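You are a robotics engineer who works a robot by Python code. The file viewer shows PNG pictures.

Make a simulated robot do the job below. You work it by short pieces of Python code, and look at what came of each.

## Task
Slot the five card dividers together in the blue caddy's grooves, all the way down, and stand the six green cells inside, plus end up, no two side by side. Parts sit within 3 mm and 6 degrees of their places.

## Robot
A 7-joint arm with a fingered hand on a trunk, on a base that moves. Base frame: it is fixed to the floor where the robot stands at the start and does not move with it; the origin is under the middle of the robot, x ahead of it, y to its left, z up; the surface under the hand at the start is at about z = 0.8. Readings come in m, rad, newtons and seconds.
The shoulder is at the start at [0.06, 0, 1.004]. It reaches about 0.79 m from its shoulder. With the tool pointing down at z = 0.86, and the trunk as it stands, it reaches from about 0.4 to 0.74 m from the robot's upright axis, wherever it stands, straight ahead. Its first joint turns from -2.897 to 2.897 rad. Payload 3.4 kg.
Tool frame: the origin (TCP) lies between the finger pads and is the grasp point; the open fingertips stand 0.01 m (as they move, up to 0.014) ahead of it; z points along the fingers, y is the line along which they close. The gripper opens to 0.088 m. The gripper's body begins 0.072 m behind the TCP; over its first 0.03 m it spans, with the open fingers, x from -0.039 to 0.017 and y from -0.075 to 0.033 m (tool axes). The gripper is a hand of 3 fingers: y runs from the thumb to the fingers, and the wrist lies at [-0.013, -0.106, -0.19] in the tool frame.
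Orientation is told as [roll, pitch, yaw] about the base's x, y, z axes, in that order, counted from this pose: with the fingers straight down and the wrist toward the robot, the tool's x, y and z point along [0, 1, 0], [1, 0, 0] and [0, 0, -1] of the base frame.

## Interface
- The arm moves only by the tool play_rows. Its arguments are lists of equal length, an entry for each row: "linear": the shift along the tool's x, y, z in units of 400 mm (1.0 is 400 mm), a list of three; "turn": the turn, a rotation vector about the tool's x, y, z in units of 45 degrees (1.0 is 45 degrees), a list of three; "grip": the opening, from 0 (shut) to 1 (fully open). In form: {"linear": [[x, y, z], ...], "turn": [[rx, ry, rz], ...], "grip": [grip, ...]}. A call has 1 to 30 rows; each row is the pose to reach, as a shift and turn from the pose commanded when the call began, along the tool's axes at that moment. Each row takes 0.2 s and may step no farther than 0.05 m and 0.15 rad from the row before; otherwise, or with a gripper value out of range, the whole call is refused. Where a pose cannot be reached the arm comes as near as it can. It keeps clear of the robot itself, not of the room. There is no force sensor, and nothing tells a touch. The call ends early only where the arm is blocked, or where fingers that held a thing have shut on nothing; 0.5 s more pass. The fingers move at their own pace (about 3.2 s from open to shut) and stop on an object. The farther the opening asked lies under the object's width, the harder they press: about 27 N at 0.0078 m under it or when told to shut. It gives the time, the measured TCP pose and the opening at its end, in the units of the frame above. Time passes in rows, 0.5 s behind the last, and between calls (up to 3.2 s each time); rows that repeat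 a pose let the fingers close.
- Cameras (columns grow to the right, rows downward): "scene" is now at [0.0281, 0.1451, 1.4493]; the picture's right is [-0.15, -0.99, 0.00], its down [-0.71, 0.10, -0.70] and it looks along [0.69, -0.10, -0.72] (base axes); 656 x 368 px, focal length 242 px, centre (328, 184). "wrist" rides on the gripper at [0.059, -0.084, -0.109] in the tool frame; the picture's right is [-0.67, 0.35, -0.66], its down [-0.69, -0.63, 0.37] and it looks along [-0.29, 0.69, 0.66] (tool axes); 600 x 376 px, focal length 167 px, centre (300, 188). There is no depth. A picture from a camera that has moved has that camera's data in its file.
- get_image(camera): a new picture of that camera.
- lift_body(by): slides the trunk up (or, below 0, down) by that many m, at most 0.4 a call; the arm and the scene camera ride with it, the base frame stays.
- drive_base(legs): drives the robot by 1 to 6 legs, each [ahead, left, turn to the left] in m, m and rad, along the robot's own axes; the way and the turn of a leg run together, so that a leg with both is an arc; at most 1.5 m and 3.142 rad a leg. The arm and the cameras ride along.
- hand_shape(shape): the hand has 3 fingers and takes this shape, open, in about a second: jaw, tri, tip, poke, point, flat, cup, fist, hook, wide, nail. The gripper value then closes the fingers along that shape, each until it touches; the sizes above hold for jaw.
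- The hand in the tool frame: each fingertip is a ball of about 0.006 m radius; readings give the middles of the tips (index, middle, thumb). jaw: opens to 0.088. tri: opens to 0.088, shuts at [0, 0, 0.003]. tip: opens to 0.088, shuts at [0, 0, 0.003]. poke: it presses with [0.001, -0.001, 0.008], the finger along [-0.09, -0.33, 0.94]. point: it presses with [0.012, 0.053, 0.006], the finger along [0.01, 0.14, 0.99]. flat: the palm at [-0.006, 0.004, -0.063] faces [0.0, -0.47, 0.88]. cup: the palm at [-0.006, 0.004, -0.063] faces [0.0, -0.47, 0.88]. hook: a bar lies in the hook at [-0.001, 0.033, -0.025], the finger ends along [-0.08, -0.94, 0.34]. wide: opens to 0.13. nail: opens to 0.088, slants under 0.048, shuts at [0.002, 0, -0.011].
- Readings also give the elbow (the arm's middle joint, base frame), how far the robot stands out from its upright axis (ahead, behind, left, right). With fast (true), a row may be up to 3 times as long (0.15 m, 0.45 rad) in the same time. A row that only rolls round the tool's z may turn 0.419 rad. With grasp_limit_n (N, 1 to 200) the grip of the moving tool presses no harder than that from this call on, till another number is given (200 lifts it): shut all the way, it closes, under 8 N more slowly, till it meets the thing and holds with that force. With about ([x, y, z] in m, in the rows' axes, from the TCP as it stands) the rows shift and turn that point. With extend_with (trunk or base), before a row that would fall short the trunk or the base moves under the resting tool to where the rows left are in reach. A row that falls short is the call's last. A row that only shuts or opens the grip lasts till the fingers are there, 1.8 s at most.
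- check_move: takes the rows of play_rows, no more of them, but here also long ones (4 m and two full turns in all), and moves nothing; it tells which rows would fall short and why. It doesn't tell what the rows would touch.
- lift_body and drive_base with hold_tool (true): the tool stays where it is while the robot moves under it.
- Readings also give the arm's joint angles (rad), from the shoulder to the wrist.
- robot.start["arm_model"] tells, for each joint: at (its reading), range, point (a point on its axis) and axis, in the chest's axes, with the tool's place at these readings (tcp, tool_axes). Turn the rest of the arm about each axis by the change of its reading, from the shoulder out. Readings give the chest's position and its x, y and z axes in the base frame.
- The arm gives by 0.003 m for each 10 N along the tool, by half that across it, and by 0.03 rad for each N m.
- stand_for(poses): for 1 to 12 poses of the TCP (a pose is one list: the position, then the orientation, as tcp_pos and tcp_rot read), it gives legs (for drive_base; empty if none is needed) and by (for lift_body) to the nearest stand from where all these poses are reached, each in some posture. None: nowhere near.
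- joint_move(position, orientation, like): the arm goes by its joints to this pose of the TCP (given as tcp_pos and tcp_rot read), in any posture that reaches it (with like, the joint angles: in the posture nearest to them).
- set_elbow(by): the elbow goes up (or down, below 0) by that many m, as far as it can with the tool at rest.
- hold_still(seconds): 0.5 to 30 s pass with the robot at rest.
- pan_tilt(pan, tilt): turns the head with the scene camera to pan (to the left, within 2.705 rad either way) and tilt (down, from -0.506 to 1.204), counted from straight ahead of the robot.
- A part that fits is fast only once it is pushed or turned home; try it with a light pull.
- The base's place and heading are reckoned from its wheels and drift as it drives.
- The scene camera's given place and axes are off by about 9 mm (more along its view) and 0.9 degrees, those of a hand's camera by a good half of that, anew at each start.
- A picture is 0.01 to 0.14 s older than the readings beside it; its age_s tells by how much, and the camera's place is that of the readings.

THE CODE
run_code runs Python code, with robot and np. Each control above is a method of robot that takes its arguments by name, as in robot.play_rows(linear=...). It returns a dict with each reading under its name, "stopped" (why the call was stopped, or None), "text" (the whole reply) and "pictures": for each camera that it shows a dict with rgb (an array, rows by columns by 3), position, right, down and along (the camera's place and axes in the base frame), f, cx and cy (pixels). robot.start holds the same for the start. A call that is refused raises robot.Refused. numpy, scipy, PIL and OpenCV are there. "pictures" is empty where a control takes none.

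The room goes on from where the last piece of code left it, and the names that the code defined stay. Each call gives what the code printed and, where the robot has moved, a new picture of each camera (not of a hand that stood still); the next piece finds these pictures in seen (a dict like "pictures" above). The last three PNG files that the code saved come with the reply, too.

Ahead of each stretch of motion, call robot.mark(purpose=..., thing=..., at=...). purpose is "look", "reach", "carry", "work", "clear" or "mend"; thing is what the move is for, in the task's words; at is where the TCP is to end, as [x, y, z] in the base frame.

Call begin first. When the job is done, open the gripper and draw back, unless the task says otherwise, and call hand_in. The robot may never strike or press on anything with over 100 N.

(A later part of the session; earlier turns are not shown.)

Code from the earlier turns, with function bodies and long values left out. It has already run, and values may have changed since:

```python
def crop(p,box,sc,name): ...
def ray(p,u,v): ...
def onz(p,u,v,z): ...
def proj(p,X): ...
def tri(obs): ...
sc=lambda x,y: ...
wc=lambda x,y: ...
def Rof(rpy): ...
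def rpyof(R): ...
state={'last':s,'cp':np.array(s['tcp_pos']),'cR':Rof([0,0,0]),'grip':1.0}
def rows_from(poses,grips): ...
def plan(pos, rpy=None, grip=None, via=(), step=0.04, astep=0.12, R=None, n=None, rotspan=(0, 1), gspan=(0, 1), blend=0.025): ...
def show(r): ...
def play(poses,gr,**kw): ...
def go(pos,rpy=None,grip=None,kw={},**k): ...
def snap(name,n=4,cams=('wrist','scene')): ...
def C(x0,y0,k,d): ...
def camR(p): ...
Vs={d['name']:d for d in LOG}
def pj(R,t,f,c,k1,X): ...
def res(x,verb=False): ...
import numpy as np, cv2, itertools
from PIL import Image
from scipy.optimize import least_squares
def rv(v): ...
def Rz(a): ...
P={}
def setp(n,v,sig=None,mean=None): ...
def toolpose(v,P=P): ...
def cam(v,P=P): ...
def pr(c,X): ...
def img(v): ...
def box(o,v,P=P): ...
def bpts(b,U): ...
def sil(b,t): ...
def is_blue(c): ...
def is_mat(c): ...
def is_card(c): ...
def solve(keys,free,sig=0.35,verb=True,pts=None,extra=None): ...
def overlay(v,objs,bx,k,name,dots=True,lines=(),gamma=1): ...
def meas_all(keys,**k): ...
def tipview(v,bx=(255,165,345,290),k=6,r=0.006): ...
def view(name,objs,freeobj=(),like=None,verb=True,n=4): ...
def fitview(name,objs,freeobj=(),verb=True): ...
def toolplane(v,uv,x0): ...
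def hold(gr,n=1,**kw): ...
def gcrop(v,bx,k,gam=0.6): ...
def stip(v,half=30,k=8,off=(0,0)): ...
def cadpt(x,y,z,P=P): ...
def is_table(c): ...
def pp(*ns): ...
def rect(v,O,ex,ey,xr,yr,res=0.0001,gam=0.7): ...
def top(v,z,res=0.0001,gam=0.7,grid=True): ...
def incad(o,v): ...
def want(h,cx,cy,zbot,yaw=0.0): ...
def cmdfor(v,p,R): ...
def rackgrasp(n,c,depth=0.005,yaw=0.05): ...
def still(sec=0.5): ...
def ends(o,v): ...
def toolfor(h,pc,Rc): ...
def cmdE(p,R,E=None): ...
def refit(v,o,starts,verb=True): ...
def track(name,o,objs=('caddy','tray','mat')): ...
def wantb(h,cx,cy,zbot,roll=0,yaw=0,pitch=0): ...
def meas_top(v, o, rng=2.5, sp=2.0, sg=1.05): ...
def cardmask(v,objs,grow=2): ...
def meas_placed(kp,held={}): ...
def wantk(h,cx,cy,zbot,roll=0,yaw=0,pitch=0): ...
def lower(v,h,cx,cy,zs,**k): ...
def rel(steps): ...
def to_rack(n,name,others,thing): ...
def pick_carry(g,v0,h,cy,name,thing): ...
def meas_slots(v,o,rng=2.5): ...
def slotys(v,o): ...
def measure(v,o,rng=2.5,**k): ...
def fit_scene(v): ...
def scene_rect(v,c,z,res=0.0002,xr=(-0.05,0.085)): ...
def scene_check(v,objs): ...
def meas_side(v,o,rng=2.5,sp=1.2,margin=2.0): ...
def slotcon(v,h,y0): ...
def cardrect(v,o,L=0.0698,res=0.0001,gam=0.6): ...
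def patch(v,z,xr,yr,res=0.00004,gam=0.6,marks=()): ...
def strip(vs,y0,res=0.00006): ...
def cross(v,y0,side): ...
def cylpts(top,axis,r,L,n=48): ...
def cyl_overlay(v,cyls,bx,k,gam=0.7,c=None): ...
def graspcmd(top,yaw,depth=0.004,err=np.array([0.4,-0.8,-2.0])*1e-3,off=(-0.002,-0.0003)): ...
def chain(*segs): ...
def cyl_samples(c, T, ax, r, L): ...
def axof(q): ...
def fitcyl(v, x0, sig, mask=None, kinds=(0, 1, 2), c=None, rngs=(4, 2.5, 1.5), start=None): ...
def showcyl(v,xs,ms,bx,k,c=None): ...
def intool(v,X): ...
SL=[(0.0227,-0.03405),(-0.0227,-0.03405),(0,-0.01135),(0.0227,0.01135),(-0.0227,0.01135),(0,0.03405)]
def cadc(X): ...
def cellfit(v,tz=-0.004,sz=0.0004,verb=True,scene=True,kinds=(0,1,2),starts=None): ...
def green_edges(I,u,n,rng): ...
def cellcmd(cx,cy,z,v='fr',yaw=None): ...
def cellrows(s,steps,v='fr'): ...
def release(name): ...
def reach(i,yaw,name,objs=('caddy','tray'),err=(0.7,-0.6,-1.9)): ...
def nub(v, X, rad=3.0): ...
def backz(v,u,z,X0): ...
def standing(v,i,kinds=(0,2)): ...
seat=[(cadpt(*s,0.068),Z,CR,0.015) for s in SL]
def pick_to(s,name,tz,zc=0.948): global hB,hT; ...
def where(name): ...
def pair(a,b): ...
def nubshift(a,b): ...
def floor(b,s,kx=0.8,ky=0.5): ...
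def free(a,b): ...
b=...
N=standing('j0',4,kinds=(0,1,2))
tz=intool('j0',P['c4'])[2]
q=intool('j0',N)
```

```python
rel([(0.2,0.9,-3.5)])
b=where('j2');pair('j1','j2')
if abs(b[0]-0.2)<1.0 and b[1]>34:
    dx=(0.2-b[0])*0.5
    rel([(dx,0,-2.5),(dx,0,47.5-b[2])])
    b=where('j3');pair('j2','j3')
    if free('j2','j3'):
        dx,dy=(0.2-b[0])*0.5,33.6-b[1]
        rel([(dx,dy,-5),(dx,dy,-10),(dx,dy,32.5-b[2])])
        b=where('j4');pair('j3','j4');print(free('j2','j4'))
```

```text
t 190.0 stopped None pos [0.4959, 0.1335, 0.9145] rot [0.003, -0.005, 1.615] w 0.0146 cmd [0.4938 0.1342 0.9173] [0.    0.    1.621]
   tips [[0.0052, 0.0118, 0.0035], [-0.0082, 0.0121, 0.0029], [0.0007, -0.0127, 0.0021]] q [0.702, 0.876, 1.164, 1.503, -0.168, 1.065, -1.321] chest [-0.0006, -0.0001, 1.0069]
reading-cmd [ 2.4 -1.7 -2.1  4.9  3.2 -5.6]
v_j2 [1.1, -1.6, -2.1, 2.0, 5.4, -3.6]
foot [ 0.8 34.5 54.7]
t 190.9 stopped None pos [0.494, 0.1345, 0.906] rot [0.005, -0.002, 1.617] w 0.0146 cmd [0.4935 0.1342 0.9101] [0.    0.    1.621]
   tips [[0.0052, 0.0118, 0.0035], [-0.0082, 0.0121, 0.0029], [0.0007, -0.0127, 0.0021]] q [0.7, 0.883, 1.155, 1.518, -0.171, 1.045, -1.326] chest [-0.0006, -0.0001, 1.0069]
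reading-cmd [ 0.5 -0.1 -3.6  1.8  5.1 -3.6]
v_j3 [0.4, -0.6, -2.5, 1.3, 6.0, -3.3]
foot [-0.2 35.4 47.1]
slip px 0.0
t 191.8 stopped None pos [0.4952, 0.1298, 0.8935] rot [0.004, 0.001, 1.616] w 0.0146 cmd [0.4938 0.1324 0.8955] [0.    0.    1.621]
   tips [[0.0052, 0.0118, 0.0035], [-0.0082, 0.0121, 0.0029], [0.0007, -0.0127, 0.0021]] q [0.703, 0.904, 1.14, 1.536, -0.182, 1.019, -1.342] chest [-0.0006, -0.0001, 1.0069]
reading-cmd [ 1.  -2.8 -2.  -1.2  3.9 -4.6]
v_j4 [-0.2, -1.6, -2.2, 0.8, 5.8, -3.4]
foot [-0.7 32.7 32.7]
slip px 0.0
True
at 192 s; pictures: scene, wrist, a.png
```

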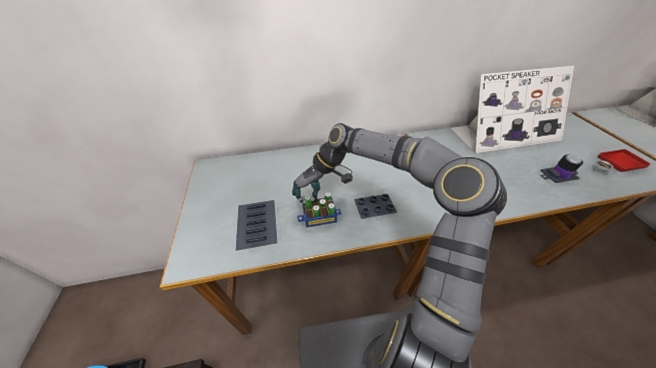

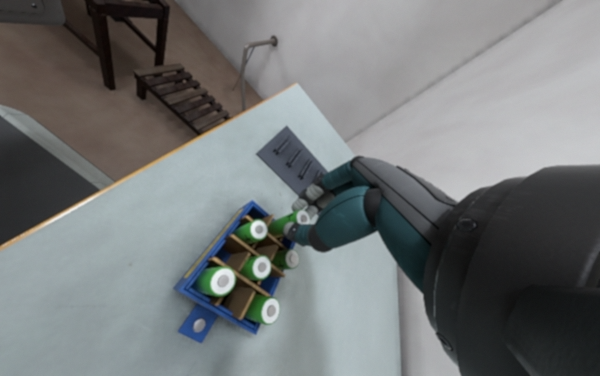

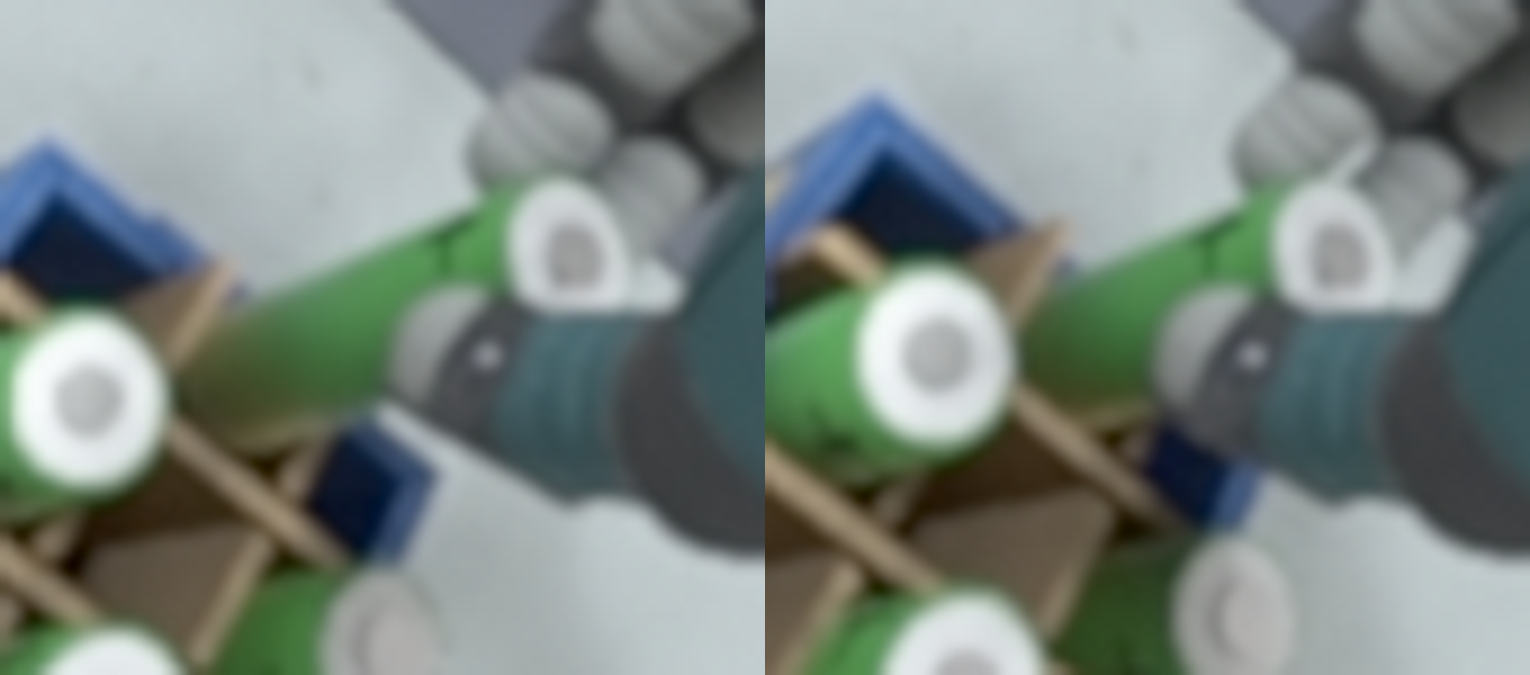

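```python
floor(b,SL[5],kx=0.8,ky=0.5)
release('j5')
Image.fromarray(cyl_overlay('j5',seat,(190,180,370,376),5)).save('b.png')
c0=state['cp'];pe=c0+[0.0,0.0,0.115]
robot.mark(purpose='clear',thing='green cell',at=[float(x) for x in pe])
go(pe,grip=1.0,n=9,gspan=(0.3,1.0))
view('j6',['caddy','mat','tray'],verb=False);pp('v_j6')
Image.fromarray(cyl_overlay('j6',seat,(160,195,290,335),7)).save('a.png')
Image.fromarray(gcrop('S:j6',(280,170,360,235),14,0.9)).save('c.png')
```

```text
t 193.0 stopped None pos [0.4954, 0.1325, 0.8667] rot [0.006, -0.001, 1.617] w 0.0146 cmd [0.4943 0.1331 0.8676] [0.    0.    1.621]
   tips [[0.0052, 0.0118, 0.0035], [-0.0082, 0.0121, 0.0029], [0.0007, -0.0127, 0.0021]] q [0.684, 0.946, 1.103, 1.553, -0.202, 0.965, -1.361] chest [-0.0006, -0.0001, 1.0069]
t 194.2 stopped None pos [0.4954, 0.1326, 0.8667] rot [0.004, -0.001, 1.617] w 0.0231 cmd [0.4943 0.1331 0.8676] [0.    0.    1.621]
   tips [[0.0046, 0.0163, 0.003], [-0.0094, 0.0164, 0.0034], [0.0001, -0.0183, 0.0023]] q [0.682, 0.946, 1.103, 1.553, -0.202, 0.963, -1.36] chest [-0.0006, -0.0001, 1.0069]
reading-cmd [ 1.  -0.8 -0.8  0.8  4.  -3.6]
v_j5 [-0.0, -0.2, -1.2, 1.8, 5.8, -3.4]
t 196.6 stopped None pos [0.4967, 0.1314, 0.9815] rot [0.004, -0.001, 1.617] w 0.083 cmd [0.4943 0.1331 0.9826] [0.    0.    1.621]
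   tips [[0.005, 0.0487, 0.0018], [-0.0094, 0.0496, 0.0037], [0.0002, -0.0503, 0.0005]] q [0.705, 0.796, 1.23, 1.386, -0.127, 1.223, -1.265] chest [-0.0007, 0.0011, 1.0057]
reading-cmd [ 1.6 -2.3 -0.6  0.8  4.  -3.6]
v_j6 [0.9, -2.3, 0.3, 1.1, 5.2, -4.9]
at 197 s; pictures: scene, wrist, b.png, a.png, c.png
```

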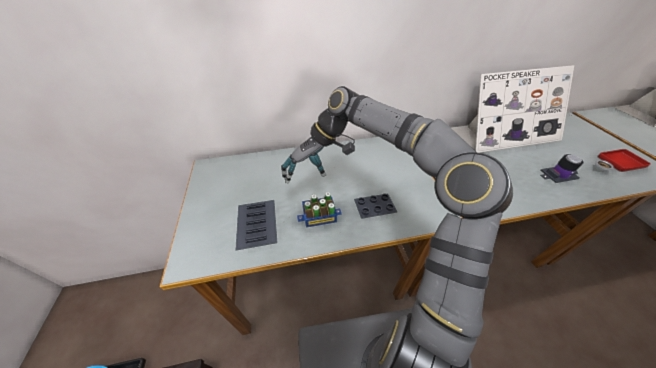

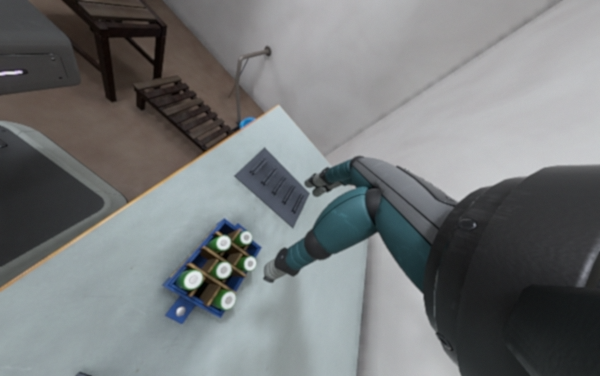

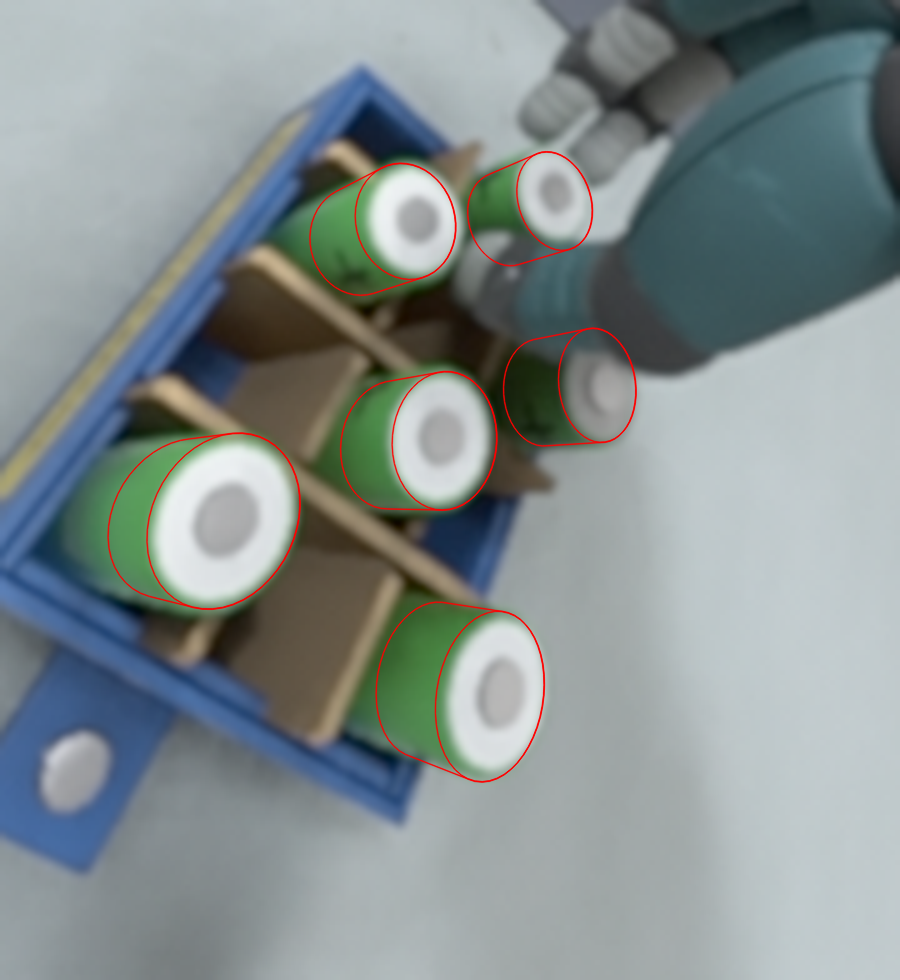

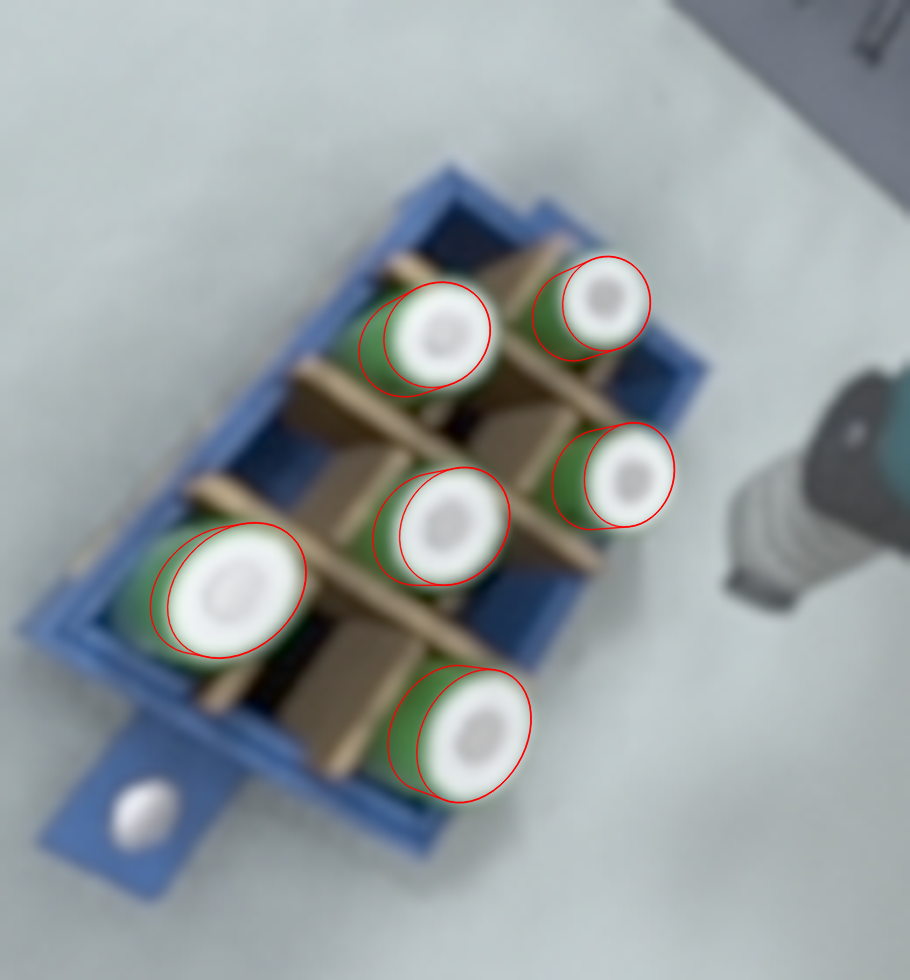

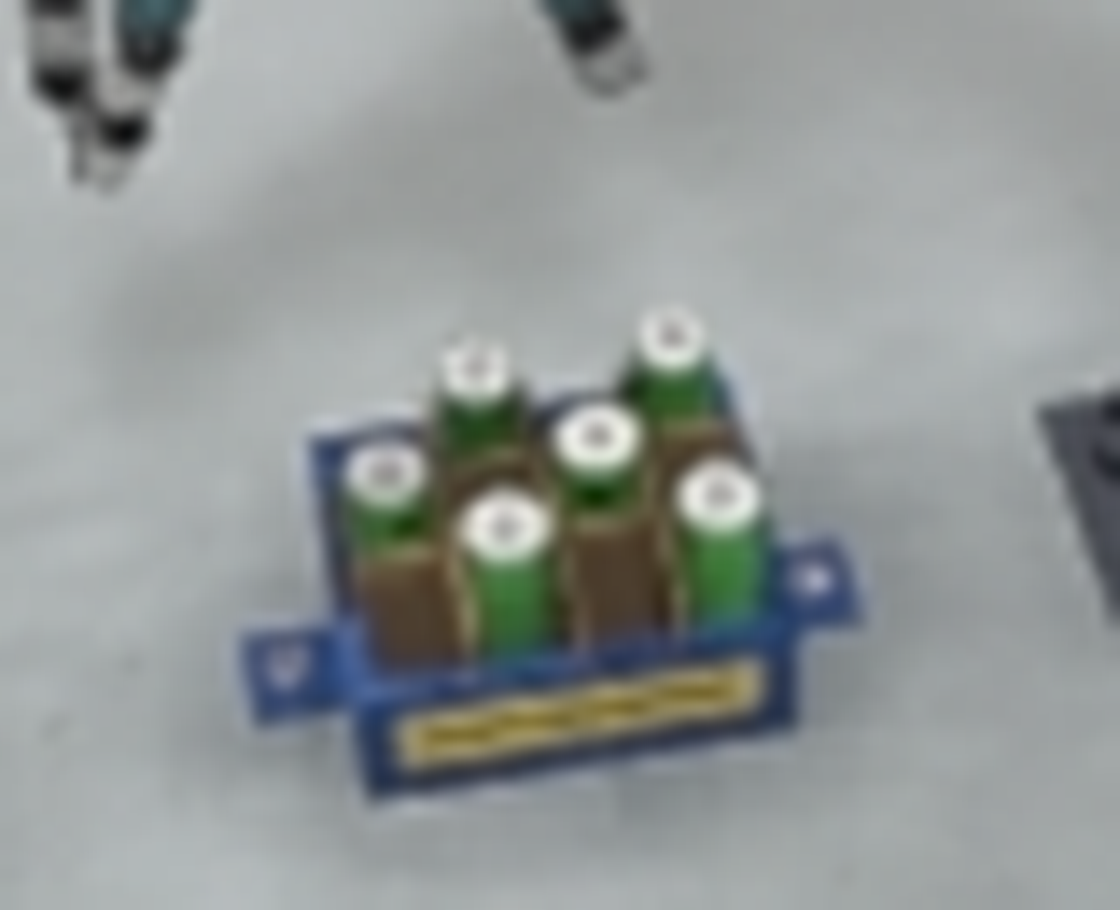

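```python
cs=fit_scene('j6')
for k,s in enumerate(SL):
    X=cadpt(*s,0.0688);vs=['j5','j6']+(['j1'] if k<5 else []);us=[nub(v,X,2.5) for v in vs]
    f_=lambda q:np.r_[np.concatenate([(pr(cam(v),q)-u)/0.4 for v,u in zip(vs,us)]),(q-X)/0.01]
    q=least_squares(f_,X,x_scale=1e-3).x;print(np.array(s)*1e3,'button at',cadc(q))
def edges_img(v,bx,k):
    im=gcrop(v,bx,k,0.7).copy()
    segs=[((x,-.046),(x,.046)) for x in(-.01135,.01135)]+[((-.0349,y),(.0349,y)) for y in(-.0227,0,.0227)]
    for a,b_ in segs:
        for t in np.linspace(0,1,30):
            u=(pr(cam(v),cadpt(*(np.array(a)*(1-t)+np.array(b_)*t),0.052))-bx[:2])*k;cv2.circle(im,(int(u[0]),int(u[1])),2,(255,0,0),-1)
    return im
Image.fromarray(edges_img('j5',(190,180,340,360),6)).save('a.png')
Image.fromarray(edges_img('j6',(160,205,280,330),8)).save('b.png')
Image.fromarray(np.vstack([robot.start['pictures']['scene']['rgb'],Vs['j6']['scene']['rgb']])).resize((984,1104),Image.BICUBIC).save('c.png')
```

```text
[ 22.7  -34.05] button at [ 23.8 -33.7  67.8]
[-22.7  -34.05] button at [-22.9 -34.8  68.7]
[  0.   -11.35] button at [ -1.7 -12.3  69.4]
[22.7  11.35] button at [25.8 12.  62.7]
[-22.7   11.35] button at [-21.9  11.   70.6]
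[ 0.   34.05] button at [-1.4 34.3 69.2]
at 197 s; pictures: a.png, b.png, c.png
```

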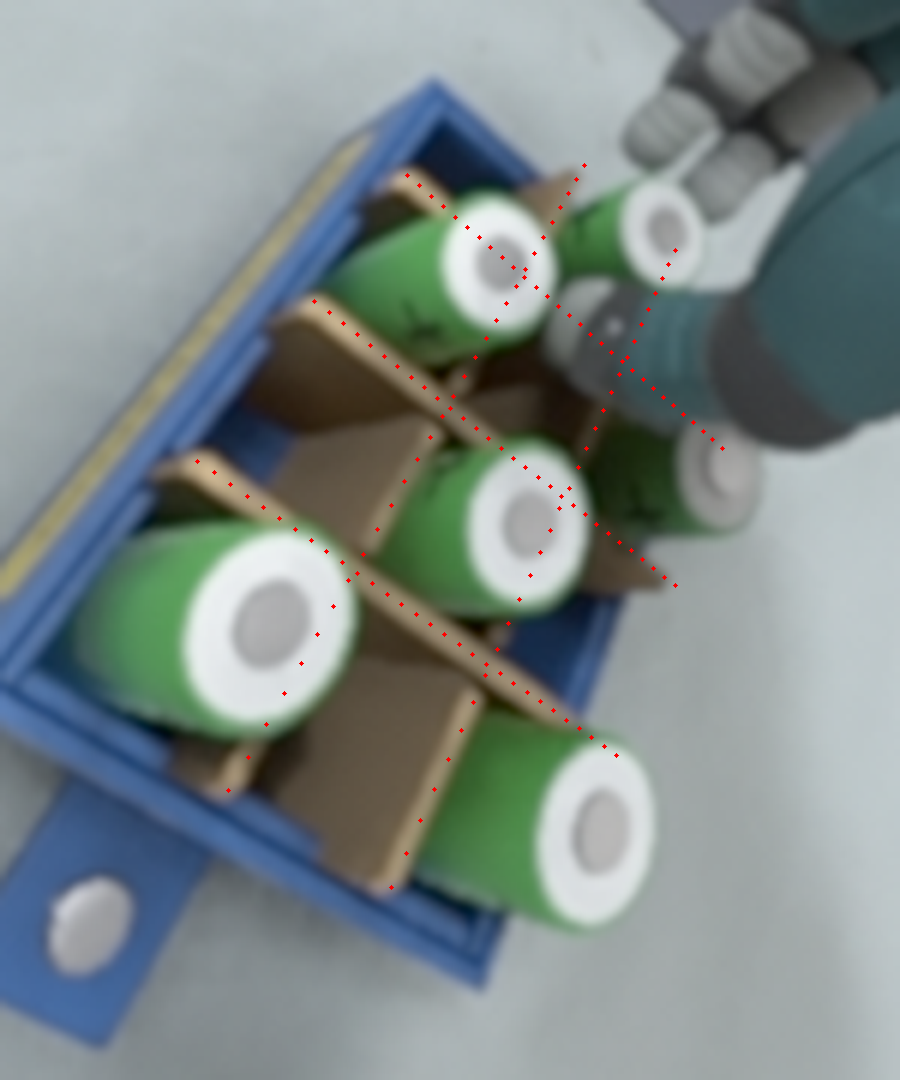

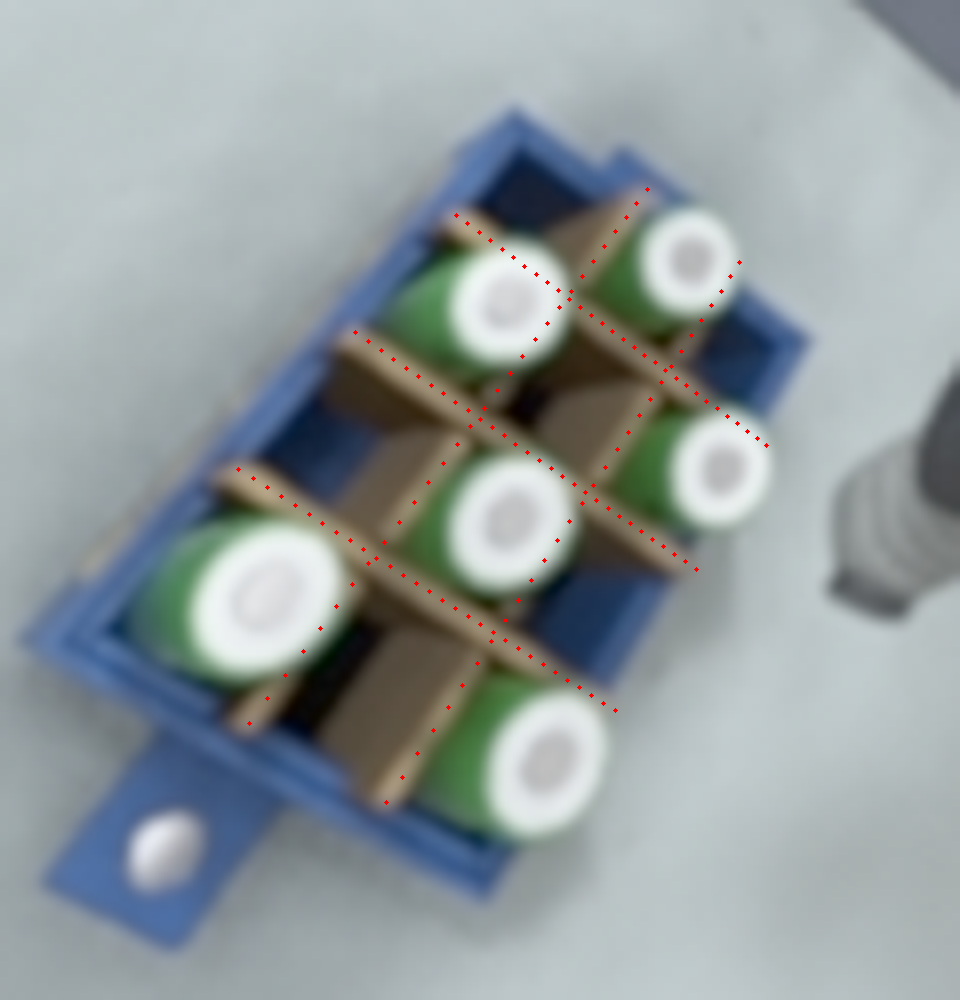

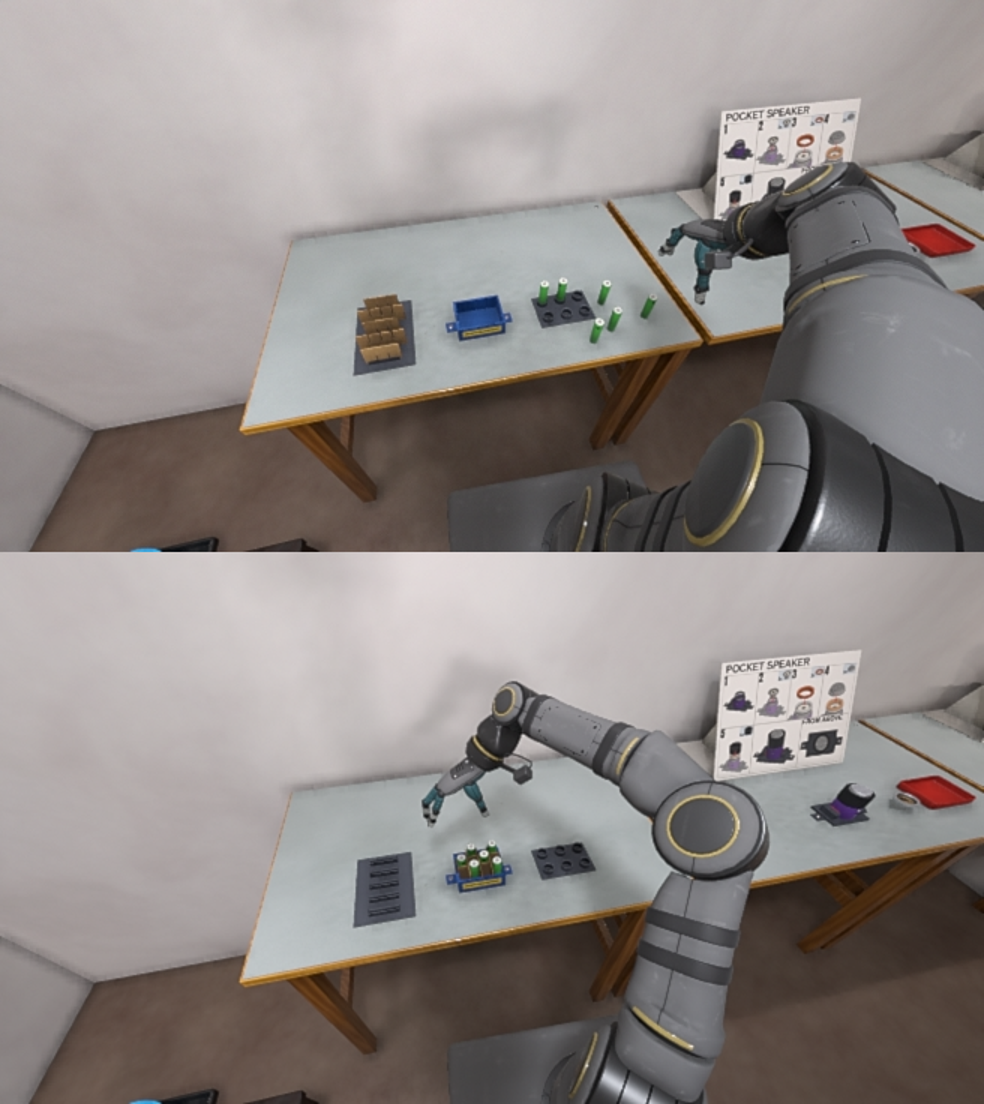

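```python
X=cadpt(*SL[3],0.0688);vs=['i1','j6','i4','i5','i6'];us=[nub(v,X,2.5) for v in vs]
sol=least_squares(lambda q:np.concatenate([(pr(cam(v),q)-u) for v,u in zip(vs,us)]),X,x_scale=1e-3);print(cadc(sol.x),sol.fun.round(2))
```

```text
[22.9 10.5 69.2] [-0.09  0.15 -0.16 -0.39  0.02 -0.06 -0.13  0.1   0.35  0.12]
at 197 s; pictures: none, as the robot has not moved
```

Request:
hand_in()

```text
Handed in.
```

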